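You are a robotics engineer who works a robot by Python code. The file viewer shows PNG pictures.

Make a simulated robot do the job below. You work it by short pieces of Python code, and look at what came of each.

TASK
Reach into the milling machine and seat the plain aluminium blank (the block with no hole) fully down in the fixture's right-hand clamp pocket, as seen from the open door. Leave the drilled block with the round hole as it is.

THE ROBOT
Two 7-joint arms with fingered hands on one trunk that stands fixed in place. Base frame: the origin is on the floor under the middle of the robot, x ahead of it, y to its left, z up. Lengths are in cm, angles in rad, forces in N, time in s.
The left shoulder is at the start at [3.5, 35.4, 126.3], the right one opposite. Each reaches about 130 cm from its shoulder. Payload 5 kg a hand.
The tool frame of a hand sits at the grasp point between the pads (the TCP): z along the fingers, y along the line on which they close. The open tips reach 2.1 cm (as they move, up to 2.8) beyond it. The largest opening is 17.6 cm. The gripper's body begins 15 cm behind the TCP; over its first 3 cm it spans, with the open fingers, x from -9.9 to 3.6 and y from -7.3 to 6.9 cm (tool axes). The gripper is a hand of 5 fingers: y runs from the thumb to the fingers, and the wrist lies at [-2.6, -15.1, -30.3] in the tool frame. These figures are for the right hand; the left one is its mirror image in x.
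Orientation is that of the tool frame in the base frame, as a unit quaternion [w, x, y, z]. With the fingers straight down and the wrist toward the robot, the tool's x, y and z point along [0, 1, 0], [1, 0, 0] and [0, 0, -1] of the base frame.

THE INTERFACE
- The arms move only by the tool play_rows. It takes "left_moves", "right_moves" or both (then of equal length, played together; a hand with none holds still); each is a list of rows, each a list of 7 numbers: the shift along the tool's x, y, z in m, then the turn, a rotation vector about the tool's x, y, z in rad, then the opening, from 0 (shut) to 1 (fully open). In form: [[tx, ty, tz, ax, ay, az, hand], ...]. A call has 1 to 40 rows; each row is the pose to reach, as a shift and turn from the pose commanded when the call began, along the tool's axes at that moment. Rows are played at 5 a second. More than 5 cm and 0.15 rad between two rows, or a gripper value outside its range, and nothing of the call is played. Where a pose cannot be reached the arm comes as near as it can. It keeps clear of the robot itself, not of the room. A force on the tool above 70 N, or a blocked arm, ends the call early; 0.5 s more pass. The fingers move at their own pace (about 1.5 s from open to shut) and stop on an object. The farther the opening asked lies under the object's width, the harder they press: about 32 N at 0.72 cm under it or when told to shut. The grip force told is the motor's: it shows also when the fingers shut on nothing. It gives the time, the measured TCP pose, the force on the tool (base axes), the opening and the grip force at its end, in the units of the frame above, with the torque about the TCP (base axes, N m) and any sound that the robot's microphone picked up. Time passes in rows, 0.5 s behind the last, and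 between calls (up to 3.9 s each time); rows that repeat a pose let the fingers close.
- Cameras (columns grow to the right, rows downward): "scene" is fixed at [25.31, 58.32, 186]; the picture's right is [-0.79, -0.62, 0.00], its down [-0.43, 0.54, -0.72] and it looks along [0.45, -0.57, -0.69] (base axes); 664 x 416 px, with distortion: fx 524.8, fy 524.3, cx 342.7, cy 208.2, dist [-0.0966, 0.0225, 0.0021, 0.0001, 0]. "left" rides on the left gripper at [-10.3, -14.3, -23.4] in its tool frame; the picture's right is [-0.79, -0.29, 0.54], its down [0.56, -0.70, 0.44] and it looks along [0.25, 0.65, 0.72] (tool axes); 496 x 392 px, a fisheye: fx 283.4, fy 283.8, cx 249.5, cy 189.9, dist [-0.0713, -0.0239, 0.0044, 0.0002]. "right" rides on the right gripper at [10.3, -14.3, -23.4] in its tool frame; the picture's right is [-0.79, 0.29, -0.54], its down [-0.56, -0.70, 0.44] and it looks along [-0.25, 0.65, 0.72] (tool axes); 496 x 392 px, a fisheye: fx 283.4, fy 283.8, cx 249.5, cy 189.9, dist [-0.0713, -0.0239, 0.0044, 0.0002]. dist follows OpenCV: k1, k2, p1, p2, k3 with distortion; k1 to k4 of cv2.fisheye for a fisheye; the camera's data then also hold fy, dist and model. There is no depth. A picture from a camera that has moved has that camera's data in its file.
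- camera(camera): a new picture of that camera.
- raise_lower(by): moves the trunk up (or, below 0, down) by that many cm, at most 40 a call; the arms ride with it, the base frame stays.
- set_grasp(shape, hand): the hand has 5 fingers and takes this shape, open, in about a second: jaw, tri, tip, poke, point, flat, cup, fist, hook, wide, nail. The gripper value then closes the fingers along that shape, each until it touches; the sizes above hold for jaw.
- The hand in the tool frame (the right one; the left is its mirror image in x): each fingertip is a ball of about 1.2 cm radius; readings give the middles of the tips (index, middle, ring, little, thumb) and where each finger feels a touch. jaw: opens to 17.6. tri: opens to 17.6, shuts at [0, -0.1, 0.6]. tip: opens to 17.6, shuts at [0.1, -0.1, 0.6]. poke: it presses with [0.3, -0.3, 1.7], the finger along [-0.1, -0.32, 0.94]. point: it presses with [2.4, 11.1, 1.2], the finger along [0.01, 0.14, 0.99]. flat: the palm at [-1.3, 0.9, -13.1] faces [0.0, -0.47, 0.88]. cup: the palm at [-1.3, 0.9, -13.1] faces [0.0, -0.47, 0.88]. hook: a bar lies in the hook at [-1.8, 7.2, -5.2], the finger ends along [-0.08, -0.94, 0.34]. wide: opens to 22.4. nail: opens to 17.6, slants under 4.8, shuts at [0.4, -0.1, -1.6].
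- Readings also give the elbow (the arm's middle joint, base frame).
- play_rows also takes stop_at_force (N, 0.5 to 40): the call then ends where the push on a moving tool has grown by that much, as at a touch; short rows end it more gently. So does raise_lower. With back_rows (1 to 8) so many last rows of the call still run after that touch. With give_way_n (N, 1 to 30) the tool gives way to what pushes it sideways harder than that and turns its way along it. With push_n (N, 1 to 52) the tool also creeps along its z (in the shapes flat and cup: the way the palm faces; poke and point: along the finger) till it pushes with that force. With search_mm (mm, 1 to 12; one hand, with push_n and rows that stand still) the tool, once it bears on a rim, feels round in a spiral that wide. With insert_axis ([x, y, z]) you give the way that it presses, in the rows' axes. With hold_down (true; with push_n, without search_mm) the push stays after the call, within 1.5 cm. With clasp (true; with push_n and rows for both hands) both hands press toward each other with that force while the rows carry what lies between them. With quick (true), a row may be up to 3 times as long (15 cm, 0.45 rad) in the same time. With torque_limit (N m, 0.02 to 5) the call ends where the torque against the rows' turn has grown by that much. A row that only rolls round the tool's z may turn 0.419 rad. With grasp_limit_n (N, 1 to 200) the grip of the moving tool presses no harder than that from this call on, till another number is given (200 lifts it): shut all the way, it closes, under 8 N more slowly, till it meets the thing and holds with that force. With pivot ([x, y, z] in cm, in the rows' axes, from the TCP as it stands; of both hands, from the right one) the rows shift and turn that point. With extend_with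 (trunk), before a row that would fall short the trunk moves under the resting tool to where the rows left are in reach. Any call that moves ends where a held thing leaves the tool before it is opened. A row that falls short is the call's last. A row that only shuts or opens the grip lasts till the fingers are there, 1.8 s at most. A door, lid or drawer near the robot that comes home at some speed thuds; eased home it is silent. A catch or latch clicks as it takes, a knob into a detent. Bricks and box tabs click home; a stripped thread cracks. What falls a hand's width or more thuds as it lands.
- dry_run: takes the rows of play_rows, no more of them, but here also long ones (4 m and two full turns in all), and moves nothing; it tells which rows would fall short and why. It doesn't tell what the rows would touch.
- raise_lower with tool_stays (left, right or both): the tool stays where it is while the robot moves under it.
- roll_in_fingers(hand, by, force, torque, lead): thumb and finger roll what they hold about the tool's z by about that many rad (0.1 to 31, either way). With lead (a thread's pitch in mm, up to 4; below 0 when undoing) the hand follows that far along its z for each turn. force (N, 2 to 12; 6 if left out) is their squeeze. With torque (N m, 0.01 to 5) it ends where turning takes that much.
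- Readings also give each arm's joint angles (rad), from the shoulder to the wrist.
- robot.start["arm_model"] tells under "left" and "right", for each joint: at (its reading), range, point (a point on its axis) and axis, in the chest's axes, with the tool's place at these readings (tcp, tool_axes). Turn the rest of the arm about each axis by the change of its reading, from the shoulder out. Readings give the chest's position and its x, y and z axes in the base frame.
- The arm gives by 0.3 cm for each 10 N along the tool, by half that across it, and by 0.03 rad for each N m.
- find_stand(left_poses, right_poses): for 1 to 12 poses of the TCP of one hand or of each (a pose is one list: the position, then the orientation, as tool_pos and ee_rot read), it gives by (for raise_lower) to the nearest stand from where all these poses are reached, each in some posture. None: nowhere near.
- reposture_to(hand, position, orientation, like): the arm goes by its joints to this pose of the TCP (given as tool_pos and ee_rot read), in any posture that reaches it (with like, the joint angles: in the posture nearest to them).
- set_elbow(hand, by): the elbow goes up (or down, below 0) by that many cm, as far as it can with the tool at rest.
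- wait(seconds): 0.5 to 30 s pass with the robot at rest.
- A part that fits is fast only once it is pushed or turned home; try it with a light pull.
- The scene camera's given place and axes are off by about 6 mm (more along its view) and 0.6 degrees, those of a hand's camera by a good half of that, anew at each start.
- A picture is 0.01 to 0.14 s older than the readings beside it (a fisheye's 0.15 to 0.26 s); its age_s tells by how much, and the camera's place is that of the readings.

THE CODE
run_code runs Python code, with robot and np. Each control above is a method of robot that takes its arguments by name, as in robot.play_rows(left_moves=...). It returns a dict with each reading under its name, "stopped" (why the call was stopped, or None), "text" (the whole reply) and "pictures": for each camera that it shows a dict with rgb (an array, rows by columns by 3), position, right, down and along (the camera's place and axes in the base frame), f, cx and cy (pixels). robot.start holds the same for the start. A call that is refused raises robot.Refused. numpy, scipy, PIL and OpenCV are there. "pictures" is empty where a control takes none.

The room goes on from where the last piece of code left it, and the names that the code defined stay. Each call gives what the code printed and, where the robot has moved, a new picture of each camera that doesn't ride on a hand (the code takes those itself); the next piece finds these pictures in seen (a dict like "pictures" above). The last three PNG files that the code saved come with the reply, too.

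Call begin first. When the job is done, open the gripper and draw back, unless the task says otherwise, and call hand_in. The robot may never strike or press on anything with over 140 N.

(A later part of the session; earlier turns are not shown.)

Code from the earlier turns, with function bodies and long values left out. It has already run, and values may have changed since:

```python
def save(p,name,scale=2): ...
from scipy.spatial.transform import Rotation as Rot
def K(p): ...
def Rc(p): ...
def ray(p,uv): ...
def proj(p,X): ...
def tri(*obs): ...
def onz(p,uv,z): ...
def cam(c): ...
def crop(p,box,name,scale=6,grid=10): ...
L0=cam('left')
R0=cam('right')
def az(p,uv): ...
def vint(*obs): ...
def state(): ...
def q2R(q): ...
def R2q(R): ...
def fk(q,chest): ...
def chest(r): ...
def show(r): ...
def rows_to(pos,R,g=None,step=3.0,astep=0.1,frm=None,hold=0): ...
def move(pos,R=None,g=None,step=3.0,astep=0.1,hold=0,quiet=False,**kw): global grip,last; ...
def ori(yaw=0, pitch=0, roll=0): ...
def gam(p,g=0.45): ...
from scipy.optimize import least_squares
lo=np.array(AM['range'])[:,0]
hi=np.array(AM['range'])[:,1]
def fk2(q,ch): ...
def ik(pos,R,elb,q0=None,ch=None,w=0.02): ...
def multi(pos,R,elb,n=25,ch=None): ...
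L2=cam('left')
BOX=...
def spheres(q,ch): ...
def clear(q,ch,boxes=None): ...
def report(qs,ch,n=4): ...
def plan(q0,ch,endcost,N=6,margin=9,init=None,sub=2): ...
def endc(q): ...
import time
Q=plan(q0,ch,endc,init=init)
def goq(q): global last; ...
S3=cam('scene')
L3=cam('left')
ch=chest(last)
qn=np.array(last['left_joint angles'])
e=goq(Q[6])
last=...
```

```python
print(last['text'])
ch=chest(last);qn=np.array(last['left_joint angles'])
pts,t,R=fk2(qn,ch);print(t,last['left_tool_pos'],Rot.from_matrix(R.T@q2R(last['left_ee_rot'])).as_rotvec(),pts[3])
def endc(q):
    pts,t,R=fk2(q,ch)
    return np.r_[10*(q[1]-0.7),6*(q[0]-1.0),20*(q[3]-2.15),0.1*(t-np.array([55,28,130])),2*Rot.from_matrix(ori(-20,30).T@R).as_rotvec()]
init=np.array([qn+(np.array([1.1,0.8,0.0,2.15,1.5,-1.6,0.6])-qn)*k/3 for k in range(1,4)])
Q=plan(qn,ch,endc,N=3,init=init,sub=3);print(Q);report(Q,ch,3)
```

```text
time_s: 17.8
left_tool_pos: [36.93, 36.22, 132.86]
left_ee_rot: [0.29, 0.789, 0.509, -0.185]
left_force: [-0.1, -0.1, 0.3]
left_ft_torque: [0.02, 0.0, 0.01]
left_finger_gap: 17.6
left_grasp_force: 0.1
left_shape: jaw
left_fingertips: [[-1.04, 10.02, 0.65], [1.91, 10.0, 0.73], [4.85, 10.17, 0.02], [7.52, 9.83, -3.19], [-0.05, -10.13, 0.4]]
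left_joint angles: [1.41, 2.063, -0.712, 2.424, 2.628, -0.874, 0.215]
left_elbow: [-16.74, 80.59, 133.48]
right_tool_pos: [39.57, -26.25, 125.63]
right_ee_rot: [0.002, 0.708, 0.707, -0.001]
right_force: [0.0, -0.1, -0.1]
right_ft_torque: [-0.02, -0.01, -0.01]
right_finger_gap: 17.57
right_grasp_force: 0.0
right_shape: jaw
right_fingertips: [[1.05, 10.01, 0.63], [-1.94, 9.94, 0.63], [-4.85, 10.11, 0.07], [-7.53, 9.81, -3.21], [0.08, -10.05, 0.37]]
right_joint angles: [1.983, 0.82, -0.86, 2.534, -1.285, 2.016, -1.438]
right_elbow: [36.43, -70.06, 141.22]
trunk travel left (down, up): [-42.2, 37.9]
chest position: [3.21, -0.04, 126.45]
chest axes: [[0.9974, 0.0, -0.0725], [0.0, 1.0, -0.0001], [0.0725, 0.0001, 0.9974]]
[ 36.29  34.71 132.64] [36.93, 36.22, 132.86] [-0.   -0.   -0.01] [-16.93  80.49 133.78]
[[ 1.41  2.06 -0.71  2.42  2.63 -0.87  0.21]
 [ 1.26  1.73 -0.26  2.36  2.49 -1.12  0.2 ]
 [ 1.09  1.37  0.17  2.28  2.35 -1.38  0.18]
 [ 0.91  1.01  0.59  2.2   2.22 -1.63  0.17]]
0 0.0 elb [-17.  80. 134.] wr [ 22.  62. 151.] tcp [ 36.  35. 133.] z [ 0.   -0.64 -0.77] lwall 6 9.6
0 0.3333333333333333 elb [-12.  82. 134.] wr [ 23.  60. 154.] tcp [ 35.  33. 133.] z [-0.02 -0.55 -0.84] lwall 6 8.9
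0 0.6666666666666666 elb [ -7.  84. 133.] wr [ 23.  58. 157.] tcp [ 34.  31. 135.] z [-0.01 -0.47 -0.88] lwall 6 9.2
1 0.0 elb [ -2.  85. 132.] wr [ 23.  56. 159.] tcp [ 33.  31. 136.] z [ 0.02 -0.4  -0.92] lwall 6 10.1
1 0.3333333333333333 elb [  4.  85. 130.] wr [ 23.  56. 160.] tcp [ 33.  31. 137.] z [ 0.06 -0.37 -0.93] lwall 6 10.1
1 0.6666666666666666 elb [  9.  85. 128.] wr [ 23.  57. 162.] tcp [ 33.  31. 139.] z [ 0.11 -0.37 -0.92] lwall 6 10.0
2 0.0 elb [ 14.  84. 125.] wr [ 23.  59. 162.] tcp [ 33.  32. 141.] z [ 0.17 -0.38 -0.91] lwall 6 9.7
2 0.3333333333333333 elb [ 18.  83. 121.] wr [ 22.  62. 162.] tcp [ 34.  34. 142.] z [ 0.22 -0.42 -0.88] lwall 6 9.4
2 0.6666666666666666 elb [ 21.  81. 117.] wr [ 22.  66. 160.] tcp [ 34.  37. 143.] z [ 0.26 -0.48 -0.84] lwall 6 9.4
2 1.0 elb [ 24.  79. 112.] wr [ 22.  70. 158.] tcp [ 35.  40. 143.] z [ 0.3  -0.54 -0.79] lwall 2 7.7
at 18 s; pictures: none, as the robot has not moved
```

```python
D=[([0.068,2.105,0.681,2.253,1.878,-1.281,0.972],[53.01,39.82,130.47],[-0.001,0.707,0.707,0.001],[3.34,0.01,126.33]),
([0.169,2.295,0.82,2.457,1.599,-1.107,1.463],[52.99,28.07,137.84],[0.153,0.689,0.692,0.152],[3.3,0.04,126.47]),
([-0.014,2.553,1.026,2.407,2.135,-1.794,2.304],[39.82,35.08,130.2],[0.025,0.261,0.961,0.085],[3.3,0.07,126.34]),
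([0.415,1.709,0.764,2.423,2.217,-1.676,1.644],[33.67,37.59,132.0],[0.111,0.517,0.816,-0.235],[3.19,-0.09,126.39]),
([1.41,2.063,-0.712,2.424,2.628,-0.874,0.215],[36.93,36.22,132.86],[0.29,0.789,0.509,-0.185],[3.21,-0.04,126.45])]
CA=np.array(last['chest axes'])
for q,p,rq,cp in D:
    pts,t,R=fk(q,(np.array(cp),CA));print(np.array(p)-t,Rot.from_matrix(q2R(rq)@R.T).as_rotvec()*100)
Ry=Rot.from_rotvec([0,0.014,0]).as_matrix()
def fk2(q,ch):
    pts,t,R=fk(q,ch);return pts@Ry.T,Ry@t,Ry@R
for q,p,rq,cp in D:
    pts,t,R=fk2(q,(np.array(cp),CA));print(np.array(p)-t,Rot.from_matrix(q2R(rq)@R.T).as_rotvec()*100)
```

```text
[ 1.85 -0.   -0.77] [ 0.28  1.43 -0.02]
[ 1.92 -0.01 -0.87] [-0.15  1.53 -0.23]
[ 1.83 -0.06 -0.48] [-0.16  1.14 -0.22]
[ 1.87  0.08 -0.55] [-0.06  1.36  0.09]
[ 1.89  0.06 -0.58] [-0.02  1.47 -0.19]
[ 0.02 -0.   -0.04] [ 0.28  0.03 -0.02]
[-0.02 -0.01 -0.14] [-0.15  0.13 -0.22]
[ 0.   -0.06  0.07] [-0.16 -0.26 -0.22]
[ 0.02  0.08 -0.09] [-0.06 -0.04  0.09]
[ 0.03  0.06 -0.07] [-0.02  0.07 -0.19]
at 18 s; pictures: none, as the robot has not moved
```

```python
def endc(q):
    pts,t,R=fk2(q,ch)
    return np.r_[20*(q[1]-0.75),10*(q[0]-0.8),30*(q[3]-2.3),0.1*(t-np.array([50,28,130])),2*Rot.from_matrix(ori(-30,30).T@R).as_rotvec()]
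init=np.array([qn+(np.array([0.9,0.8,0.2,2.3,1.8,-1.6,0.4])-qn)*k/1 for k in range(1,2)])
Q=plan(qn,ch,endc,N=1,init=init,sub=8,margin=8);print(Q);report(Q,ch,8)
```

```text
[[ 1.41  2.06 -0.71  2.42  2.63 -0.87  0.21]
 [ 0.73  0.87  0.79  2.33  2.17 -1.48  0.18]]
0 0.0 elb [-15.  80. 134.] wr [ 24.  62. 150.] tcp [ 37.  36. 133.] z [ 0.01 -0.65 -0.76] lwall 6 7.5
0 0.125 elb [ -8.  83. 134.] wr [ 26.  59. 153.] tcp [ 36.  33. 133.] z [-0.04 -0.55 -0.84] lwall 6 6.4
0 0.25 elb [ -1.  85. 133.] wr [ 27.  56. 156.] tcp [ 35.  30. 134.] z [-0.03 -0.47 -0.88] lwall 6 6.8
0 0.375 elb [  5.  85. 130.] wr [ 27.  54. 157.] tcp [ 34.  29. 136.] z [ 0.01 -0.43 -0.9 ] lwall 6 7.6
0 0.5 elb [ 12.  85. 127.] wr [ 26.  55. 158.] tcp [ 34.  29. 138.] z [ 0.08 -0.44 -0.9 ] lwall 6 8.0
0 0.625 elb [ 17.  84. 122.] wr [ 26.  57. 158.] tcp [ 34.  29. 140.] z [ 0.15 -0.48 -0.86] lwall 6 7.8
0 0.75 elb [ 21.  82. 116.] wr [ 25.  60. 157.] tcp [ 34.  31. 142.] z [ 0.23 -0.55 -0.81] lwall 6 7.5
0 0.875 elb [ 24.  79. 110.] wr [ 24.  64. 154.] tcp [ 35.  35. 143.] z [ 0.3  -0.62 -0.72] lwall 6 7.9
0 1.0 elb [ 26.  75. 104.] wr [ 23.  70. 150.] tcp [ 36.  39. 143.] z [ 0.37 -0.69 -0.62] lwall 2 6.1
at 18 s; pictures: none, as the robot has not moved
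```

```python
e=goq(Q[-1]);print('dq',e)
if e<0.3:
    last=robot.raise_lower(by=6);show(last);print(last['chest axes'],last['trunk travel left (down, up)'])
```

```text
t 22.5 stop None pos [35.88, 39.16, 142.73] rot [0.423, 0.873, 0.219, 0.106] F [0.5, 0.3, 0.0] T [0.04, 0.02, -0.05] gap 17.55 grip 0.0
   elbow [-25.16, 71.92, 144.53] q [1.147, 2.37, -0.761, 2.33, 0.489, 0.96, 1.66] chest [3.23, -0.06, 126.48] right [39.6, -26.27, 125.59]
dq 2.4370731797193725
at 23 s; pictures: scene
```

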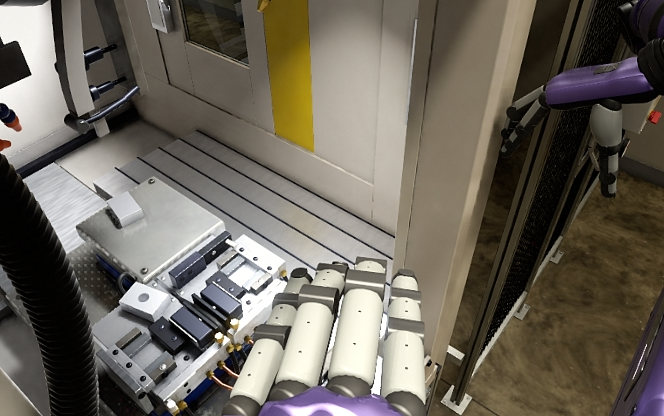

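```python
ch=chest(last);qprev=qn;qn=np.array(last['left_joint angles'])
report([qprev,qn],ch,6)
def endc(q):
    pts,t,R=fk2(q,ch)
    return np.r_[20*(q[1]-2.1),30*(q[3]-2.3),10*max(0,q[5]+1.0),0.3*(t-np.array([25,45,114])),2*Rot.from_matrix(ori(-10,0).T@R).as_rotvec()]
Q=plan(qn,ch,endc,N=1,init=np.array([[1.4,2.1,-0.9,2.3,2.0,-1.2,0.5]]),sub=8,margin=9);print(Q);report(Q,ch,8)
```

```text
0 0.0 elb [-15.  80. 134.] wr [ 24.  62. 150.] tcp [ 37.  36. 133.] z [ 0.   -0.65 -0.76] lwall 6 7.5
0 0.16666666666666666 elb [-17.  79. 136.] wr [ 24.  64. 150.] tcp [ 48.  44. 137.] z [ 0.38 -0.6  -0.7 ] lwall 19 2.3
0 0.3333333333333333 elb [-19.  78. 137.] wr [ 24.  65. 150.] tcp [ 54.  50. 145.] z [ 0.66 -0.52 -0.55] lwall 15 -2.9
0 0.5 elb [-20.  77. 139.] wr [ 24.  66. 150.] tcp [ 54.  51. 153.] z [ 0.78 -0.5  -0.36] lwall 15 -4.0
0 0.6666666666666666 elb [-21.  75. 141.] wr [ 23.  67. 150.] tcp [ 50.  47. 156.] z [ 0.76 -0.59 -0.28] lwall 15 -0.3
0 0.8333333333333334 elb [-22.  74. 143.] wr [ 23.  68. 150.] tcp [ 44.  42. 152.] z [ 0.62 -0.69 -0.37] lwall 19 4.2
0 1.0 elb [-23.  72. 145.] wr [ 22.  69. 150.] tcp [ 36.  39. 143.] z [ 0.37 -0.69 -0.62] lwall 19 8.1
[[ 1.15  2.37 -0.76  2.33  0.49  0.96  1.66]
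 [ 0.34  2.15  0.83  2.39  2.35 -1.39  0.6 ]]
0 0.0 elb [-23.  72. 145.] wr [ 22.  69. 150.] tcp [ 36.  39. 143.] z [ 0.37 -0.69 -0.62] lwall 19 8.1
0 0.125 elb [-21.  73. 148.] wr [ 25.  65. 154.] tcp [ 44.  37. 150.] z [ 0.55 -0.65 -0.52] lwall 20 6.7
0 0.25 elb [-18.  73. 150.] wr [ 26.  60. 157.] tcp [ 50.  36. 155.] z [ 0.67 -0.56 -0.48] lwall 6 6.1
0 0.375 elb [-15.  73. 152.] wr [ 27.  55. 159.] tcp [ 54.  35. 157.] z [ 0.73 -0.46 -0.5 ] lwall 6 7.6
0 0.5 elb [-12.  74. 153.] wr [ 27.  50. 161.] tcp [ 56.  34. 155.] z [ 0.72 -0.34 -0.6 ] hose 10 7.6
0 0.625 elb [ -9.  74. 155.] wr [ 26.  45. 163.] tcp [ 55.  33. 150.] z [ 0.63 -0.23 -0.74] hose 10 8.6
0 0.75 elb [ -6.  75. 155.] wr [ 25.  41. 164.] tcp [ 51.  32. 144.] z [ 0.45 -0.12 -0.89] body 21 8.0
0 0.875 elb [ -3.  75. 155.] wr [ 23.  38. 165.] tcp [ 43.  32. 138.] z [ 0.21  0.03 -0.98] body 21 3.8
0 1.0 elb [ -0.  76. 155.] wr [ 21.  36. 165.] tcp [ 32.  33. 134.] z [-0.03  0.21 -0.98] body 21 2.2
at 23 s; pictures: none, as the robot has not moved
```

```python
def plan2(q0,ch,endcost,stepcost,N,init,margin=9,nfev=30):
    def unpack(x): return np.vstack([q0,x.reshape(N,7)])
    def per(q):
        c=clear(q,ch,['lwall','rjamb','sill','body','hose'])
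        r=[np.maximum(0,(margin if k!='body' else 3)-v)*0.7 for k,v in c.items()]
        return np.concatenate(r+[stepcost(q)])
    m=len(per(q0));me=len(endcost(q0))
    def f(x):
        Q=unpack(x)
        return np.concatenate([(np.diff(Q,axis=0)*5).ravel()]+[per(q) for q in Q[1:]]+[endcost(Q[-1])])
    from scipy.sparse import lil_matrix
    Sp=lil_matrix((7*N+m*N+me,7*N))
    for i in range(N):
        Sp[7*i:7*i+7,7*i:7*i+7]=1
        if i: Sp[7*i:7*i+7,7*i-7:7*i]=1
        Sp[7*N+m*i:7*N+m*i+m,7*i:7*i+7]=1
    Sp[7*N+m*N:,7*N-7:]=1
    L=np.tile(lo+.15,N);H=np.tile(hi-.15,N)
    s=least_squares(f,np.clip(init.ravel(),L+1e-3,H-1e-3),bounds=(L,H),max_nfev=nfev,jac_sparsity=Sp)
    return unpack(s.x)
def stepc(q):
    pts,t,R=fk2(q,ch)
    return np.r_[max(0,t[2]+8-pts[3][2]),0.4*max(0,t[0]-42),0.2*max(0,abs(t[1]-38)-8),0.5*max(0,105-t[2])]
def endc(q):
    pts,t,R=fk2(q,ch)
    return np.r_[30*(q[1]-1.05),15*(q[0]-1.5),30*(q[3]-2.3),15*max(0,q[5]+1.0),10*max(0,abs(q[4]-1.5)-0.6),10*max(0,abs(q[6]-0.6)-0.8)]
N=10
qe=np.array([1.5,1.05,-0.6,2.3,1.6,-1.2,0.6])
init=np.array([qn+(qe-qn)*k/N for k in range(1,N+1)])
t0=time.time();Q=plan2(qn,ch,endc,stepc,N,init,nfev=150);print(time.time()-t0);print(Q);report(Q,ch,1)
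```

```text
16.11910057067871
[[ 1.15  2.37 -0.76  2.33  0.49  0.96  1.66]
 [ 1.02  2.42 -0.52  2.36  0.45  0.88  1.56]
 [ 0.89  2.42 -0.28  2.36  0.56  0.76  1.46]
 [ 0.76  2.42 -0.13  2.36  0.8   0.63  1.37]
 [ 0.6   2.42  0.04  2.36  1.22  0.36  1.26]
 [ 0.71  2.42  0.3   2.36  2.   -0.53  1.02]
 [ 0.87  2.29  0.17  2.36  2.19 -0.91  0.84]
 [ 1.    2.11 -0.    2.36  2.25 -1.16  0.68]
 [ 1.13  1.93 -0.18  2.36  2.3  -1.4   0.51]
 [ 1.31  1.79 -0.35  2.36  2.3  -1.67  0.37]
 [ 1.68  1.21 -0.64  2.36  2.18 -1.86  0.3 ]]
0 0.0 elb [-23.  72. 145.] wr [ 22.  69. 150.] tcp [ 36.  39. 143.] z [ 0.37 -0.69 -0.62] lwall 19 8.1
1 0.0 elb [-22.  70. 150.] wr [ 23.  63. 155.] tcp [ 37.  35. 142.] z [ 0.45 -0.53 -0.72] lwall 6 8.4
2 0.0 elb [-19.  69. 154.] wr [ 25.  56. 159.] tcp [ 40.  29. 146.] z [ 0.52 -0.49 -0.7 ] lwall 6 8.5
3 0.0 elb [-15.  69. 157.] wr [ 28.  52. 159.] tcp [ 43.  24. 150.] z [ 0.53 -0.55 -0.65] lwall 6 8.6
4 0.0 elb [-11.  68. 160.] wr [ 31.  47. 159.] tcp [ 50.  20. 153.] z [ 0.54 -0.59 -0.6 ] rjamb 7 8.6
5 0.0 elb [-15.  68. 159.] wr [ 22.  40. 166.] tcp [ 50.  27. 152.] z [ 0.54 -0.28 -0.79] body 21 4.5
6 0.0 elb [-16.  72. 152.] wr [ 19.  46. 166.] tcp [ 43.  37. 144.] z [ 0.34 -0.21 -0.92] body 21 8.8
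7 0.0 elb [-13.  78. 145.] wr [ 20.  52. 163.] tcp [ 39.  42. 137.] z [ 0.13 -0.21 -0.97] lwall 15 9.2
8 0.0 elb [ -8.  82. 138.] wr [ 23.  56. 160.] tcp [ 34.  44. 130.] z [-0.11 -0.17 -0.98] lwall 15 8.9
9 0.0 elb [ -3.  84. 133.] wr [ 25.  57. 158.] tcp [ 29.  48. 125.] z [-0.26  0.01 -0.97] lwall 6 7.7
9 1.0 elb [ 25.  81. 130.] wr [ 33.  46. 158.] tcp [ 35.  40. 125.] z [-0.1   0.27 -0.96] lwall 4 4.4
at 23 s; pictures: none, as the robot has not moved
```

```python
BOX['body']=([-25,-22,0],[20,22,175]); BOX['sill']=([41,-9,0],[70,80,93])
qs=[qn,np.array([1.3,2.3,-1.4,2.3,0.6,1.0,1.4]),np.array([1.4,2.15,-2.0,2.2,0.8,0.9,1.2]),np.array([1.3,2.0,-2.2,2.2,1.0,0.4,1.0]),np.array([1.1,1.85,-2.1,2.2,1.0,-0.4,0.8]),np.array([0.9,1.3,-1.8,2.2,0.8,-0.7,0.6]),np.array([0.6,1.0,-1.2,2.2,0.6,-1.0,0.5])]
report(qs,ch,2)
```

```text
0 0.0 elb [-23.  72. 145.] wr [ 22.  69. 150.] tcp [ 36.  39. 143.] z [ 0.37 -0.69 -0.62] lwall 19 8.1
0 0.5 elb [-23.  74. 141.] wr [ 23.  75. 139.] tcp [ 38.  45. 138.] z [ 0.4  -0.78 -0.48] lwall 15 2.9
1 0.0 elb [-23.  75. 137.] wr [ 22.  78. 128.] tcp [ 39.  50. 132.] z [ 0.45 -0.83 -0.34] lwall 15 -3.6
1 0.5 elb [-21.  77. 134.] wr [ 21.  80. 116.] tcp [ 43.  55. 123.] z [ 0.52 -0.82 -0.24] lwall 15 -6.8
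2 0.0 elb [-19.  79. 131.] wr [ 19.  78. 104.] tcp [ 45.  57. 110.] z [ 0.57 -0.79 -0.22] lwall 13 -8.9
2 0.5 elb [-16.  81. 131.] wr [ 18.  76. 100.] tcp [46. 57. 96.] z [ 0.53 -0.73 -0.43] lwall 13 -9.0
3 0.0 elb [-13.  82. 130.] wr [16. 73. 95.] tcp [41. 55. 81.] z [ 0.35 -0.69 -0.63] sill 7 -11.9
3 0.5 elb [ -9.  83. 131.] wr [18. 72. 94.] tcp [32. 56. 68.] z [-0.02 -0.54 -0.84] sill 12 -3.8
4 0.0 elb [ -5.  84. 130.] wr [19. 70. 93.] tcp [20. 60. 61.] z [-0.42 -0.32 -0.85] lwall 14 6.4
4 0.5 elb [  7.  85. 123.] wr [28. 61. 90.] tcp [25. 52. 57.] z [-0.5  -0.1  -0.86] sill 15 0.7
5 0.0 elb [ 17.  82. 114.] wr [33. 49. 87.] tcp [29. 40. 55.] z [-0.45  0.06 -0.89] sill 15 -5.2
5 0.5 elb [ 20.  79. 108.] wr [39. 41. 90.] tcp [39. 33. 57.] z [-0.28  0.11 -0.95] sill 13 -14.4
5 1.0 elb [ 21.  75. 101.] wr [43. 35. 93.] tcp [49. 27. 61.] z [-0.11  0.1  -0.99] sill 16 -17.1
at 23 s; pictures: none, as the robot has not moved
```

```python
def plan3(q0,ch,endcost,stepcost,N,init,margin=10,nfev=60,maxstep=0.4):
    def unpack(x): return np.vstack([q0,x.reshape(N,7)])
    def per(q):
        c=clear(q,ch,['lwall','rjamb','sill','body'])
        r=[np.maximum(0,(margin if k!='body' else 4)-v)*0.5 for k,v in c.items()]
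        return np.concatenate(r+[stepcost(q)])
    m=len(per(q0));me=len(endcost(q0))
    def f(x):
        Q=unpack(x);d=np.diff(Q,axis=0)
        return np.concatenate([(d*5+40*np.sign(d)*np.maximum(0,np.abs(d)-maxstep)).ravel()]+[per(q) for q in Q[1:]]+[endcost(Q[-1])])
    from scipy.sparse import lil_matrix
    Sp=lil_matrix((7*N+m*N+me,7*N))
    for i in range(N):
        Sp[7*i:7*i+7,7*i:7*i+7]=1
        if i: Sp[7*i:7*i+7,7*i-7:7*i]=1
        Sp[7*N+m*i:7*N+m*i+m,7*i:7*i+7]=1
    Sp[7*N+m*N:,7*N-7:]=1
    L=np.tile(lo+.15,N);H=np.tile(hi-.15,N)
    s=least_squares(f,np.clip(init.ravel(),L+1e-3,H-1e-3),bounds=(L,H),max_nfev=nfev,jac_sparsity=Sp)
    print('cost',s.cost)
    return unpack(s.x)
def stepc(q):
    pts,t,R=fk2(q,ch)
    return np.r_[0.5*max(0,t[2]+10-pts[3][2]),0.15*max(0,t[0]-25),0.5*max(0,70-t[2])]
def endc(q):
    return np.r_[30*(q[1]-0.95),15*max(0,q[5]+0.8),10*max(0,abs(q[4]-1.0)-0.8),10*max(0,abs(q[6]-0.6)-0.8)]
way=[qn,np.array([1.5,2.35,-1.8,2.3,-0.1,1.5,1.4]),np.array([1.5,2.3,-2.4,2.3,-0.1,1.2,1.2]),np.array([1.3,2.2,-2.4,2.3,0.3,0.3,1.0]),np.array([1.0,1.8,-2.3,2.3,0.6,-0.6,0.8]),np.array([0.2,1.3,-1.6,2.3,0.6,-0.8,0.6]),np.array([-0.2,0.95,-1.0,2.3,0.6,-1.0,0.5])]
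init=np.array([w for i in range(6) for w in ((way[i]+way[i+1])/2,way[i+1])]);N=len(init)
t0=time.time();Q=plan3(qn,ch,endc,stepc,N,init,nfev=200);print(time.time()-t0);print(Q);report(Q,ch,1)
```

```text
cost 48.378624767315884
8.703221082687378
[[ 1.15  2.37 -0.76  2.33  0.49  0.96  1.66]
 [ 1.15  2.4  -1.03  2.35  0.35  1.23  1.52]
 [ 1.07  2.36 -1.34  2.35  0.23  1.31  1.38]
 [ 0.97  2.31 -1.67  2.35  0.2   1.24  1.26]
 [ 0.92  2.29 -1.93  2.35  0.3   1.05  1.17]
 [ 0.86  2.23 -2.12  2.33  0.45  0.77  1.09]
 [ 0.84  2.16 -2.11  2.33  0.63  0.5   1.01]
 [ 0.73  2.1  -1.99  2.32  0.8   0.23  0.93]
 [ 0.47  2.06 -1.86  2.35  0.96 -0.08  0.84]
 [ 0.17  1.88 -1.74  2.34  1.08 -0.42  0.74]
 [-0.08  1.64 -1.46  2.33  1.17 -0.69  0.65]
 [-0.29  1.37 -1.08  2.35  1.26 -0.9   0.55]
 [-0.19  1.04 -0.68  2.35  1.09 -0.9   0.41]]
0 0.0 elb [-23.  72. 145.] wr [ 22.  69. 150.] tcp [ 36.  39. 143.] z [ 0.37 -0.69 -0.62] lwall 19 8.1
1 0.0 elb [-25.  71. 144.] wr [ 21.  74. 140.] tcp [ 29.  42. 132.] z [ 0.2  -0.72 -0.66] lwall 19 9.5
2 0.0 elb [-22.  73. 145.] wr [ 21.  76. 127.] tcp [ 25.  44. 120.] z [ 0.07 -0.78 -0.62] lwall 15 9.5
3 0.0 elb [-19.  75. 145.] wr [ 15.  76. 114.] tcp [ 22.  44. 109.] z [ 0.04 -0.84 -0.54] lwall 15 9.3
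4 0.0 elb [-18.  75. 145.] wr [  7.  74. 107.] tcp [ 22.  45. 100.] z [ 0.14 -0.83 -0.54] sill 10 9.8
5 0.0 elb [-16.  77. 145.] wr [  0.  73. 102.] tcp [19. 48. 87.] z [ 0.13 -0.75 -0.65] sill 9 9.8
6 0.0 elb [-14.  79. 143.] wr [  2.  72. 100.] tcp [19. 51. 79.] z [ 0.06 -0.65 -0.76] sill 12 9.9
7 0.0 elb [-10.  80. 143.] wr [  5.  72. 100.] tcp [17. 55. 73.] z [-0.12 -0.52 -0.84] sill 12 10.9
8 0.0 elb [ -4.  81. 145.] wr [  4.  71. 100.] tcp [ 3. 58. 69.] z [-0.48 -0.41 -0.78] lwall 14 23.0
9 0.0 elb [  3.  84. 138.] wr [ 1. 67. 95.] tcp [-17.  54.  69.] z [-0.85 -0.31 -0.42] body 21 26.7
10 0.0 elb [  6.  85. 126.] wr [ 4. 59. 88.] tcp [-21.  47.  69.] z [-0.96 -0.19 -0.21] body 7 19.1
11 0.0 elb [  2.  84. 113.] wr [ 9. 48. 84.] tcp [-17.  33.  68.] z [-0.97 -0.18 -0.16] body 7 3.1
11 1.0 elb [ 1. 77. 99.] wr [26. 40. 88.] tcp [16. 19. 64.] z [-0.65 -0.34 -0.68] body 7 0.7
at 23 s; pictures: none, as the robot has not moved
```

```python
def stepc(q):
    pts,t,R=fk2(q,ch)
    return np.r_[2*max(0,t[2]+6-pts[3][2]),0.3*max(0,abs(t[1]-36)-5),0.5*max(0,105-t[2])]
def endc(q):
    pts,t,R=fk2(q,ch)
    return np.r_[30*(q[1]-1.1),15*(q[0]-1.5),15*max(0,q[5]+1.0),10*max(0,abs(q[4]-1.5)-0.6),10*max(0,abs(q[6]-0.6)-0.8)]
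way=[qn,np.array([0.9,2.4,-0.3,2.35,0.6,0.7,1.45]),np.array([0.6,2.4,0.1,2.35,1.3,0.1,1.2]),np.array([0.6,2.35,0.2,2.35,1.9,-0.7,1.0]),np.array([0.8,2.05,0.0,2.35,2.2,-1.3,0.7]),np.array([1.1,1.6,-0.3,2.35,2.2,-1.7,0.4]),np.array([1.5,1.1,-0.7,2.35,2.0,-1.85,0.4])]
init=np.array([w for i in range(6) for w in ((way[i]+way[i+1])/2,way[i+1])]);N=len(init)
t0=time.time();Q=plan3(qn,ch,endc,stepc,N,init,nfev=200,margin=7);print(time.time()-t0);print(Q);report(Q,ch,1)
Lx=cam('left');save(gam(Lx,0.7),'a.png',2)
```

```text
cost 31.34092809989551
24.87195897102356
[[ 1.15  2.37 -0.76  2.33  0.49  0.96  1.66]
 [ 1.01  2.4  -0.6   2.36  0.6   0.73  1.56]
 [ 0.91  2.42 -0.44  2.36  0.73  0.48  1.45]
 [ 0.81  2.42 -0.29  2.36  0.92  0.24  1.36]
 [ 0.77  2.4  -0.2   2.36  1.16  0.01  1.27]
 [ 0.76  2.32 -0.14  2.36  1.4  -0.22  1.19]
 [ 0.78  2.22 -0.1   2.36  1.63 -0.44  1.1 ]
 [ 0.84  2.1  -0.09  2.36  1.84 -0.68  1.01]
 [ 0.94  2.   -0.13  2.36  2.01 -0.93  0.93]
 [ 1.08  1.89 -0.21  2.36  2.13 -1.2   0.86]
 [ 1.23  1.77 -0.33  2.36  2.2  -1.46  0.79]
 [ 1.41  1.52 -0.52  2.36  2.16 -1.71  0.71]
 [ 1.57  1.18 -0.64  2.36  2.1  -1.86  0.65]]
0 0.0 elb [-23.  72. 145.] wr [ 22.  69. 150.] tcp [ 36.  39. 143.] z [ 0.37 -0.69 -0.62] lwall 19 8.1
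1 0.0 elb [-22.  70. 150.] wr [ 24.  65. 152.] tcp [ 43.  38. 144.] z [ 0.5  -0.58 -0.64] lwall 20 6.9
2 0.0 elb [-20.  70. 153.] wr [ 26.  61. 155.] tcp [ 49.  37. 147.] z [ 0.63 -0.46 -0.62] lwall 6 6.0
3 0.0 elb [-17.  69. 156.] wr [ 28.  57. 157.] tcp [ 54.  37. 150.] z [ 0.71 -0.36 -0.61] lwall 6 6.0
4 0.0 elb [-15.  70. 157.] wr [ 28.  54. 158.] tcp [ 58.  40. 151.] z [ 0.73 -0.28 -0.63] hose 10 2.2
5 0.0 elb [-13.  72. 155.] wr [ 29.  53. 158.] tcp [ 59.  41. 149.] z [ 0.68 -0.28 -0.67] hose 10 -1.6
6 0.0 elb [-11.  75. 151.] wr [ 29.  53. 158.] tcp [ 58.  41. 145.] z [ 0.58 -0.34 -0.74] hose 10 -1.3
7 0.0 elb [ -9.  79. 147.] wr [ 28.  54. 158.] tcp [ 55.  41. 141.] z [ 0.43 -0.39 -0.81] hose 9 0.7
8 0.0 elb [ -8.  81. 142.] wr [ 27.  55. 158.] tcp [ 49.  41. 136.] z [ 0.24 -0.42 -0.87] hose 9 5.4
9 0.0 elb [ -6.  83. 138.] wr [ 27.  57. 157.] tcp [ 43.  42. 132.] z [ 0.03 -0.41 -0.91] lwall 6 6.7
10 0.0 elb [ -1.  84. 133.] wr [ 27.  57. 157.] tcp [ 36.  43. 127.] z [-0.18 -0.31 -0.93] lwall 6 5.8
11 0.0 elb [ 10.  85. 128.] wr [ 32.  54. 155.] tcp [ 35.  43. 123.] z [-0.34 -0.1  -0.94] lwall 6 4.1
11 1.0 elb [ 26.  81. 128.] wr [ 36.  45. 155.] tcp [ 36.  38. 122.] z [-0.3   0.14 -0.94] lwall 4 1.9
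at 23 s; pictures: a.png
```

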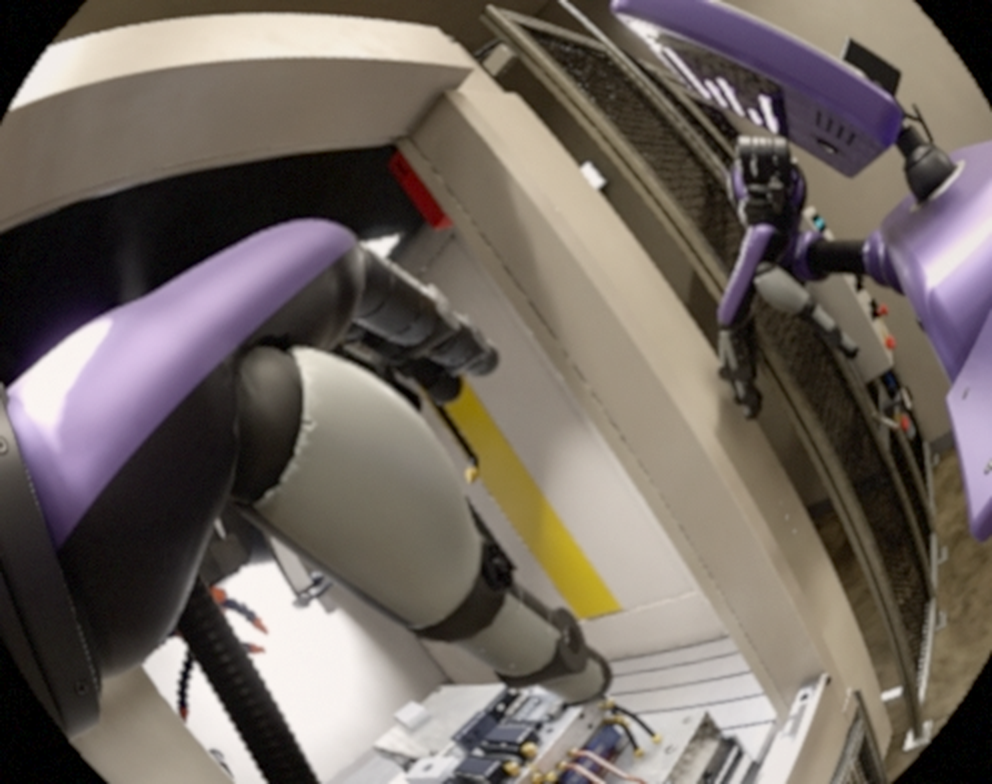

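```python
for uv in [(222,47),(200,72),(236,35),(60,28),(100,22)]:
    o,d=ray(Lx,uv);print(uv,o+d*(3-o[1])/d[1],o+d*(43-o[0])/d[0])
# hose: closest approach of centre rays from two cameras
def hose(pa,uvs_a,pb,uvs_b):
    B=np.array(uvs_b,float);Bs=np.concatenate([np.linspace(B[i],B[i+1],30) for i in range(len(B)-1)])
    for uv in uvs_a:
        best=min((tri((pa,uv),(pb,b)) for b in Bs),key=lambda r:r[1][0]);print(uv,best)
hose(L3,[(133,5),(134,50),(130,100)],L2,[(255,0),(280,45),(303,95),(318,145),(318,170)])
hose(S3,[(12,215),(45,290),(65,350),(72,410)],L2,[(255,0),(280,45),(303,95),(318,145),(318,170)])
print('left jamb screw',tri((L2,(108,61)),(L0,(70,336))),tri((L2,(268,209)),(L0,(213,353))))
```

```text
(222, 47) [ 45.18   3.   184.43] [ 43.     6.87 181.75]
(200, 72) [ 55.7    3.   185.35] [ 43.    19.85 173.4 ]
(236, 35) [ 39.84   3.   183.36] [ 43.    -3.76 187.91]
(60, 28) [134.15   3.   339.65] [ 43.    44.97 192.87]
(100, 22) [ 84.38   3.   259.26] [ 43.    35.52 192.77]
(133, 5) (array([ 72.21,  51.79, 146.91]), [1.29, 1.29])
(134, 50) (array([ 70.69,  52.17, 138.96]), [0.05, 0.05])
(130, 100) (array([ 70.7 ,  55.05, 127.3 ]), [0.02, 0.02])
(12, 215) (array([ 73.35,  51.14, 147.67]), [2.59, 2.59])
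(45, 290) (array([ 71.01,  51.89, 141.99]), [0.06, 0.06])
(65, 350) (array([ 70.62,  53.67, 132.53]), [0.05, 0.05])
(72, 410) (array([ 71.13,  57.06, 121.61]), [0.07, 0.07])
left jamb screw (array([ 41.96,  35.15, 152.07]), [1.66, 1.66]) (array([53.73, 81.2 , 90.05]), [0.04, 0.04])
at 23 s; pictures: none, as the robot has not moved
```

```python
BOX['hose']=([66.5,47.5,90],[76,62,200]);BOX['lwall']=([41,70,0],[130,200,250]);BOX['top']=([39,-9,182],[70,90,250])
import inspect
def plan3(q0,ch,endcost,stepcost,N,init,margin=10,nfev=60,maxstep=0.4):
    def unpack(x): return np.vstack([q0,x.reshape(N,7)])
    def per(q):
        c=clear(q,ch,['lwall','rjamb','hose','body','top'])
        r=[np.maximum(0,(margin if k!='body' else 4)-v)*0.5 for k,v in c.items()]
        return np.concatenate(r+[stepcost(q)])
    m=len(per(q0));me=len(endcost(q0))
    def f(x):
        Q=unpack(x);d=np.diff(Q,axis=0)
        return np.concatenate([(d*5+40*np.sign(d)*np.maximum(0,np.abs(d)-maxstep)).ravel()]+[per(q) for q in Q[1:]]+[endcost(Q[-1])])
    from scipy.sparse import lil_matrix
    Sp=lil_matrix((7*N+m*N+me,7*N))
    for i in range(N):
        Sp[7*i:7*i+7,7*i:7*i+7]=1
        if i: Sp[7*i:7*i+7,7*i-7:7*i]=1
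        Sp[7*N+m*i:7*N+m*i+m,7*i:7*i+7]=1
    Sp[7*N+m*N:,7*N-7:]=1
    L=np.tile(lo+.15,N);H=np.tile(hi-.15,N)
    s=least_squares(f,np.clip(init.ravel(),L+1e-3,H-1e-3),bounds=(L,H),max_nfev=nfev,jac_sparsity=Sp)
    print('cost',s.cost)
    return unpack(s.x)
Q=plan3(qn,ch,endc,stepc,N,Q[1:],nfev=150,margin=9);print(Q);report(Q,ch,1)
```

```text
cost 30.95557847969658
[[ 1.15  2.37 -0.76  2.33  0.49  0.96  1.66]
 [ 0.98  2.42 -0.59  2.36  0.66  0.74  1.55]
 [ 0.86  2.42 -0.41  2.36  0.87  0.51  1.44]
 [ 0.76  2.42 -0.24  2.36  1.09  0.29  1.34]
 [ 0.7   2.42 -0.07  2.36  1.32  0.07  1.24]
 [ 0.68  2.41  0.08  2.36  1.57 -0.17  1.14]
 [ 0.7   2.36  0.18  2.36  1.82 -0.42  1.07]
 [ 0.8   2.27  0.15  2.36  2.03 -0.73  1.02]
 [ 0.92  2.08 -0.01  2.36  2.09 -0.98  0.97]
 [ 1.04  1.88 -0.18  2.36  2.11 -1.21  0.92]
 [ 1.19  1.69 -0.34  2.36  2.11 -1.44  0.86]
 [ 1.35  1.49 -0.5   2.36  2.08 -1.66  0.81]
 [ 1.53  1.19 -0.63  2.36  2.05 -1.86  0.77]]
0 0.0 elb [-23.  72. 145.] wr [ 22.  69. 150.] tcp [ 36.  39. 143.] z [ 0.37 -0.69 -0.62] lwall 6 10.0
1 0.0 elb [-21.  70. 151.] wr [ 25.  64. 152.] tcp [ 43.  37. 145.] z [ 0.48 -0.61 -0.62] lwall 6 8.9
2 0.0 elb [-18.  70. 154.] wr [ 27.  60. 155.] tcp [ 49.  35. 148.] z [ 0.58 -0.55 -0.6 ] lwall 6 8.8
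3 0.0 elb [-15.  69. 157.] wr [ 29.  55. 157.] tcp [ 54.  33. 151.] z [ 0.64 -0.48 -0.6 ] hose 13 9.2
4 0.0 elb [-14.  69. 159.] wr [ 29.  50. 159.] tcp [ 56.  31. 153.] z [ 0.67 -0.41 -0.62] hose 13 8.9
5 0.0 elb [-13.  68. 159.] wr [ 27.  46. 162.] tcp [ 56.  31. 153.] z [ 0.66 -0.34 -0.67] hose 13 8.8
6 0.0 elb [-13.  70. 158.] wr [ 25.  44. 164.] tcp [ 54.  31. 152.] z [ 0.59 -0.32 -0.74] body 21 6.4
7 0.0 elb [-14.  73. 153.] wr [ 22.  47. 165.] tcp [ 49.  35. 147.] z [ 0.44 -0.32 -0.84] body 21 7.8
8 0.0 elb [-11.  79. 145.] wr [ 24.  53. 161.] tcp [ 46.  40. 139.] z [ 0.25 -0.38 -0.89] hose 9 8.9
9 0.0 elb [ -5.  83. 137.] wr [ 27.  56. 157.] tcp [ 43.  41. 131.] z [ 0.03 -0.42 -0.91] lwall 6 11.0
10 0.0 elb [  2.  85. 132.] wr [ 31.  56. 155.] tcp [ 40.  41. 126.] z [-0.17 -0.35 -0.92] lwall 6 8.6
11 0.0 elb [ 12.  85. 128.] wr [ 34.  54. 153.] tcp [ 38.  41. 122.] z [-0.31 -0.18 -0.93] lwall 5 8.3
11 1.0 elb [ 26.  81. 127.] wr [ 37.  45. 154.] tcp [ 38.  37. 121.] z [-0.33  0.08 -0.94] lwall 4 4.8
at 23 s; pictures: none, as the robot has not moved
```

```python
def goq(q,quiet=True):
    global last
    pts,t,R=fk2(q,chest(last))
    last=robot.reposture_to(hand='left',position=[float(v) for v in t],orientation=R2q(R),like=[float(v) for v in q])
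    print(last['time_s'],last['stopped'],last['left_tool_pos'],last['left_elbow'],last['left_joint angles'],last['left_force'])
    return np.abs(np.array(last['left_joint angles'])-q).max()
for i in [1,2,3,5,6,7,8,9]:
    e=goq(Q[i]);print(i,'dq',e)
    if e>0.3 or last['stopped']: break
```

```text
24.6 None [42.66, 36.57, 144.91] [-23.64, 70.4, 150.09] [0.99, 2.409, -0.583, 2.361, 0.653, 0.731, 1.567] [-0.5, -0.2, -0.4]
1 dq 0.016764683887390053
25.9 None [48.94, 34.78, 148.09] [-19.78, 71.32, 152.34] [0.88, 2.374, -0.394, 2.36, 0.766, 0.476, 1.541] [0.2, 1.0, -0.5]
2 dq 0.1006138158600084
27.1 None [53.89, 33.55, 150.58] [-17.48, 69.2, 156.65] [0.763, 2.419, -0.243, 2.363, 1.086, 0.293, 1.353] [0.2, 0.7, -0.1]
3 dq 0.013313024652358507
28.9 None [56.18, 30.58, 152.77] [-14.99, 69.29, 158.57] [0.679, 2.398, 0.093, 2.367, 1.538, -0.192, 1.176] [0.4, -1.9, -0.1]
5 dq 0.031089091223722276
30.8 None [53.65, 31.1, 151.33] [-14.04, 71.01, 156.62] [0.691, 2.33, 0.199, 2.365, 1.798, -0.452, 1.084] [-0.2, -0.3, -0.3]
6 dq 0.033503135027526554
32.7 None [49.01, 35.37, 146.77] [-14.84, 74.01, 152.24] [0.791, 2.246, 0.175, 2.361, 2.014, -0.752, 1.033] [0.0, -0.9, -0.6]
7 dq 0.02237879058656911
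34.9 None [46.12, 40.52, 139.11] [-10.78, 80.15, 143.7] [0.923, 2.039, 0.01, 2.358, 2.065, -1.019, 0.983] [-0.6, 0.7, 0.3]
8 dq 0.03978901240031618
36.4 None [43.09, 41.54, 131.27] [-7.14, 82.94, 137.41] [1.07, 1.881, -0.209, 2.37, 2.107, -1.197, 0.915] [-1.2, -1.7, 0.1]
9 dq 0.030332279402742995
at 36 s; pictures: scene
```

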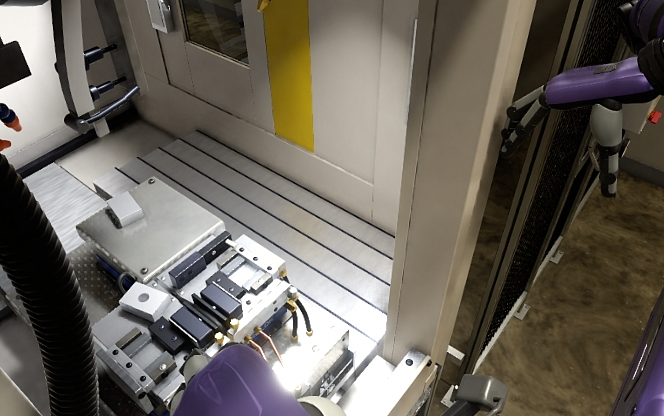

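```python
for i in [10,11,12]:
    e=goq(Q[i]);print(i,'dq',e)
    if e>0.35 or last['stopped']: break
```

```text
38.5 None [39.91, 41.45, 125.51] [0.44, 85.06, 131.8] [1.168, 1.693, -0.318, 2.361, 2.108, -1.44, 0.866] [0.1, -0.5, -0.5]
10 dq 0.01895830729199005
40.7 None [37.81, 41.4, 121.96] [9.85, 85.04, 127.64] [1.283, 1.487, -0.429, 2.361, 2.077, -1.67, 0.81] [0.0, -0.7, 0.2]
11 dq 0.07099485383519522
43.3 None [37.59, 37.58, 121.46] [25.27, 80.45, 127.25] [1.484, 1.169, -0.581, 2.367, 2.042, -1.878, 0.777] [-0.7, -0.4, -0.2]
12 dq 0.045935842624584056
at 43 s; pictures: scene
```

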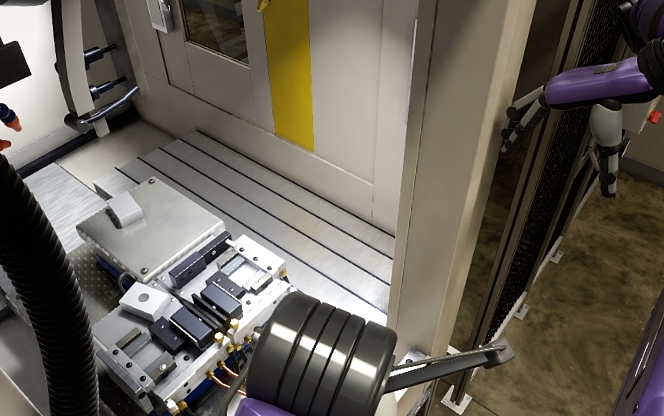

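```python
last=robot.raise_lower(by=8);show(last);print(last['chest axes'],last['trunk travel left (down, up)'],last['right_elbow'],last['right_joint angles'])
ch=chest(last);qn=np.array(last['left_joint angles']);print(fk2(qn,ch)[1])
```

```text
t 44.8 stop None pos [37.73, 37.54, 129.21] rot [-0.119, 0.86, 0.479, -0.13] F [0.1, 0.0, 0.0] T [-0.08, 0.03, 0.04] gap 17.55 grip 0.1
   elbow [25.62, 79.94, 133.92] q [1.447, 1.141, -0.56, 2.347, 2.035, -1.906, 0.784] chest [2.76, 0.07, 134.34] right [39.53, -26.13, 133.55]
[[0.999, 0.0, -0.0438], [0.0, 1.0, -0.0001], [0.0438, 0.0001, 0.999]] [-50.2, 29.9] [35.51, -69.95, 148.93] [1.95, 0.824, -0.873, 2.525, -1.3, 2.012, -1.454]
[ 37.8   37.64 129.32]
at 45 s; pictures: scene
```

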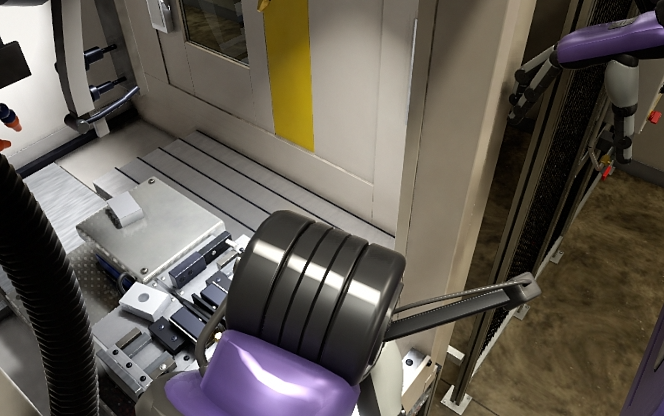

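```python
for uv in [(140,310),(225,352),(277,371),(85,277)]: print('floor',uv,onz(R0,uv,0))
print('estop',tri((S3,(655,117)),(Lx,(452,212))))
R1=cam('right');save(gam(R1,0.7),'a.png',2)
crop(gam(Lx,0.6),(330,0,496,260),'b.png',4)
```

```text
floor (140, 310) [ 47.37 -37.65   0.  ]
floor (225, 352) [ 46.51 -92.29   0.  ]
floor (277, 371) [  45.32 -133.21    0.  ]
floor (85, 277) [46.11 -3.75  0.  ]
estop (array([  39.71, -166.21,   56.95]), [9.84, 9.84])
at 45 s; pictures: a.png, b.png
```

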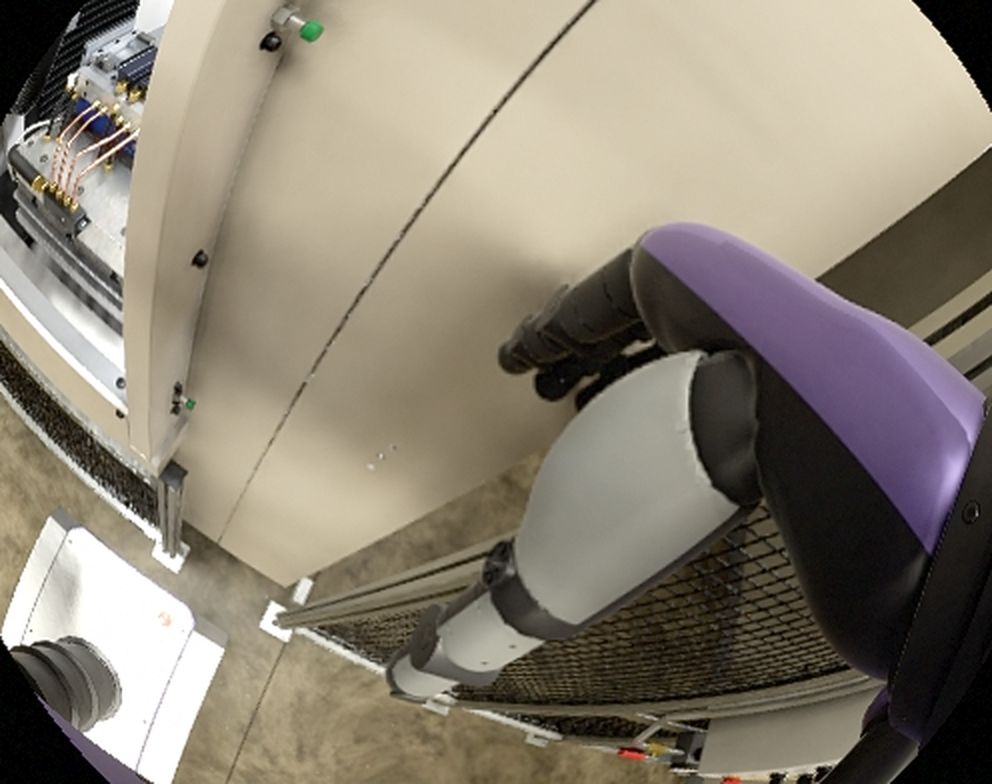

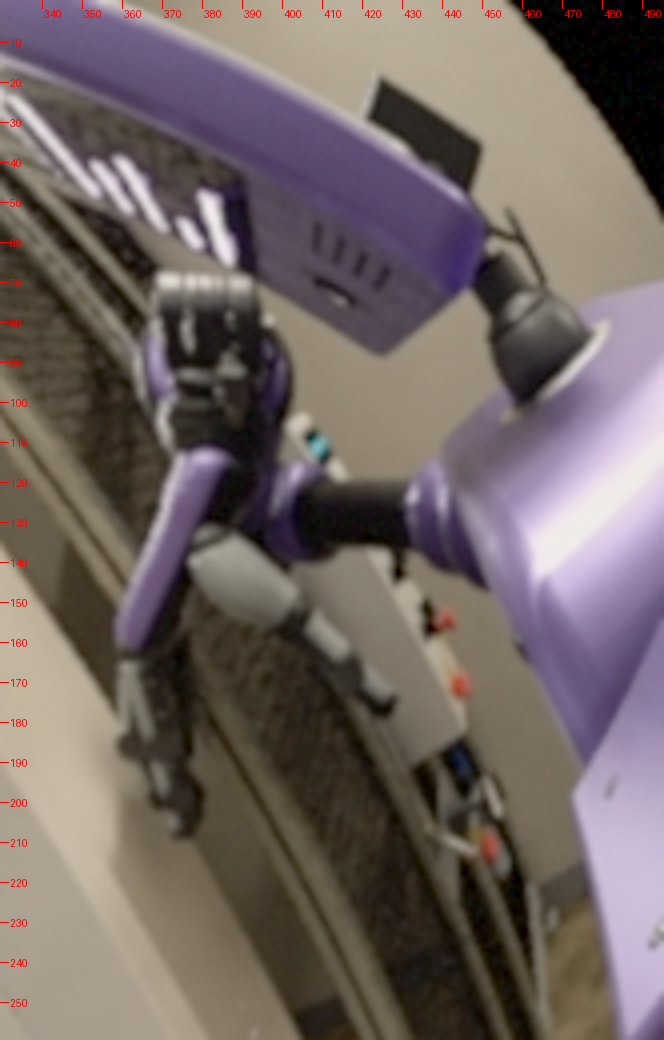

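```python
def chz(z): return (np.array([2.4,0,z]),np.eye(3))
for z in (140,146,152):
    for pos,R in [([66,30,125],ori(0,20)),([80,20.5,111],ori(0,0)),([80,20.5,118],ori(0,0)),([99,24,111],ori(-5,0)),([99,24,116],ori(-5,0)),([111,24.5,111],ori(-11,30)),([116,24.5,111],ori(0,40))]:
        q,pts,e=ik(np.array(pos,float),R,np.array([30,45,80.]),np.array([1.1,0.2,-0.4,1.7,0.4,-1.6,0.4]),chz(z))
        c=clear(q,chz(z),['lwall','sill','hose','atc','head','rjamb']);k=min(c,key=lambda k:c[k].min())
        print(z,pos,round(e,2),q,pts[3],pts[5],k,c[k].argmin(),round(c[k].min(),1))
```

```text
140 [66, 30, 125] 0.08 [ 0.79  0.59 -0.4   2.49  0.48 -1.99  0.77] [ 37.14  61.86 112.62] [ 41.48  32.7  148.22] lwall 2 1.0
140 [80, 20.5, 111] 0.02 [ 0.72  0.05 -0.3   1.91  0.08 -1.96  0.33] [ 40.16  36.94 104.75] [ 64.91  23.14 141.26] sill 2 3.8
140 [80, 20.5, 118] 0.05 [ 0.94  0.29 -0.52  1.89  0.43 -1.99  0.64] [ 45.67  47.76 114.15] [ 64.91  23.16 148.23] rjamb 21 6.4
140 [99, 24, 111] 0.03 [ 0.96  0.04 -0.21  1.34  0.15 -1.63  0.13] [ 47.6   36.59 114.36] [ 84.18  27.94 141.25] atc 19 0.6
140 [99, 24, 116] 0.03 [ 1.03  0.03 -0.2   1.33  0.16 -1.69  0.13] [ 49.18  36.29 117.23] [ 84.18  27.94 146.25] atc 19 -4.1
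140 [111, 24.5, 111] 0.02 [ 0.81  0.08 -0.18  1.34  0.23 -0.96 -0.02] [ 43.29  38.9  108.38] [ 83.81  32.46 129.66] head 6 0.9
140 [116, 24.5, 111] 0.02 [ 0.8   0.05 -0.25  1.25 -0.14 -0.71  0.35] [ 42.98  36.93 107.85] [ 84.98  27.14 124.48] head 6 5.2
146 [66, 30, 125] 0.55 [ 0.53  0.25 -0.2   2.49  0.15 -1.99  0.35] [ 32.2   47.16 105.8 ] [ 42.18  32.63 148.53] hose 15 7.0
146 [80, 20.5, 111] 0.01 [ 0.62  0.06 -0.3   1.91  0.05 -1.87  0.32] [ 36.67  37.18 107.47] [ 64.91  23.14 141.26] rjamb 21 6.4
146 [80, 20.5, 118] 0.02 [ 0.73  0.03 -0.28  1.91  0.06 -1.98  0.31] [ 40.63  36.06 111.11] [ 64.91  23.14 148.25] rjamb 21 6.4
146 [99, 24, 111] 0.03 [ 0.89  0.04 -0.21  1.33  0.14 -1.55  0.12] [ 45.64  36.45 117.19] [ 84.18  27.94 141.25] atc 19 0.6
146 [99, 24, 116] 0.03 [ 0.95  0.03 -0.2   1.34  0.14 -1.62  0.12] [ 47.27  36.19 119.67] [ 84.18  27.94 146.25] atc 19 -4.1
146 [111, 24.5, 111] 0.02 [ 0.76  0.08 -0.17  1.3   0.23 -0.87 -0.04] [ 41.47  38.58 112.15] [ 83.81  32.46 129.66] head 6 0.9
146 [116, 24.5, 111] 0.02 [ 0.76  0.04 -0.25  1.19 -0.18 -0.62  0.38] [ 41.48  36.57 112.03] [ 84.98  27.14 124.48] head 6 5.2
152 [66, 30, 125] 0.57 [ 0.34  0.12 -0.14  2.49  0.02 -1.84  0.19] [ 24.95  41.04 106.47] [ 42.2   32.59 148.51] hose 15 7.0
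152 [80, 20.5, 111] 0.01 [ 0.54  0.06 -0.31  1.89  0.03 -1.76  0.32] [ 33.23  37.48 110.81] [ 64.91  23.14 141.26] rjamb 21 6.4
152 [80, 20.5, 118] 0.02 [ 0.63  0.04 -0.29  1.91  0.04 -1.89  0.3 ] [ 37.13  36.38 113.76] [ 64.91  23.14 148.25] rjamb 21 6.4
152 [99, 24, 111] 0.03 [ 0.82  0.03 -0.2   1.32  0.12 -1.47  0.12] [ 43.72  36.31 120.52] [ 84.18  27.94 141.25] atc 19 0.6
152 [99, 24, 116] 0.03 [ 0.87  0.03 -0.2   1.33  0.12 -1.54  0.11] [ 45.31  36.1  122.6 ] [ 84.18  27.94 146.25] atc 19 -4.1
152 [111, 24.5, 111] 0.02 [ 0.71  0.07 -0.17  1.25  0.23 -0.77 -0.06] [ 39.91  38.25 116.41] [ 83.81  32.46 129.66] head 6 0.9
152 [116, 24.5, 111] 0.02 [ 0.72  0.03 -0.25  1.12 -0.24 -0.52  0.43] [ 40.32  36.18 116.71] [ 84.98  27.14 124.49] head 6 5.2
at 45 s; pictures: none, as the robot has not moved
```

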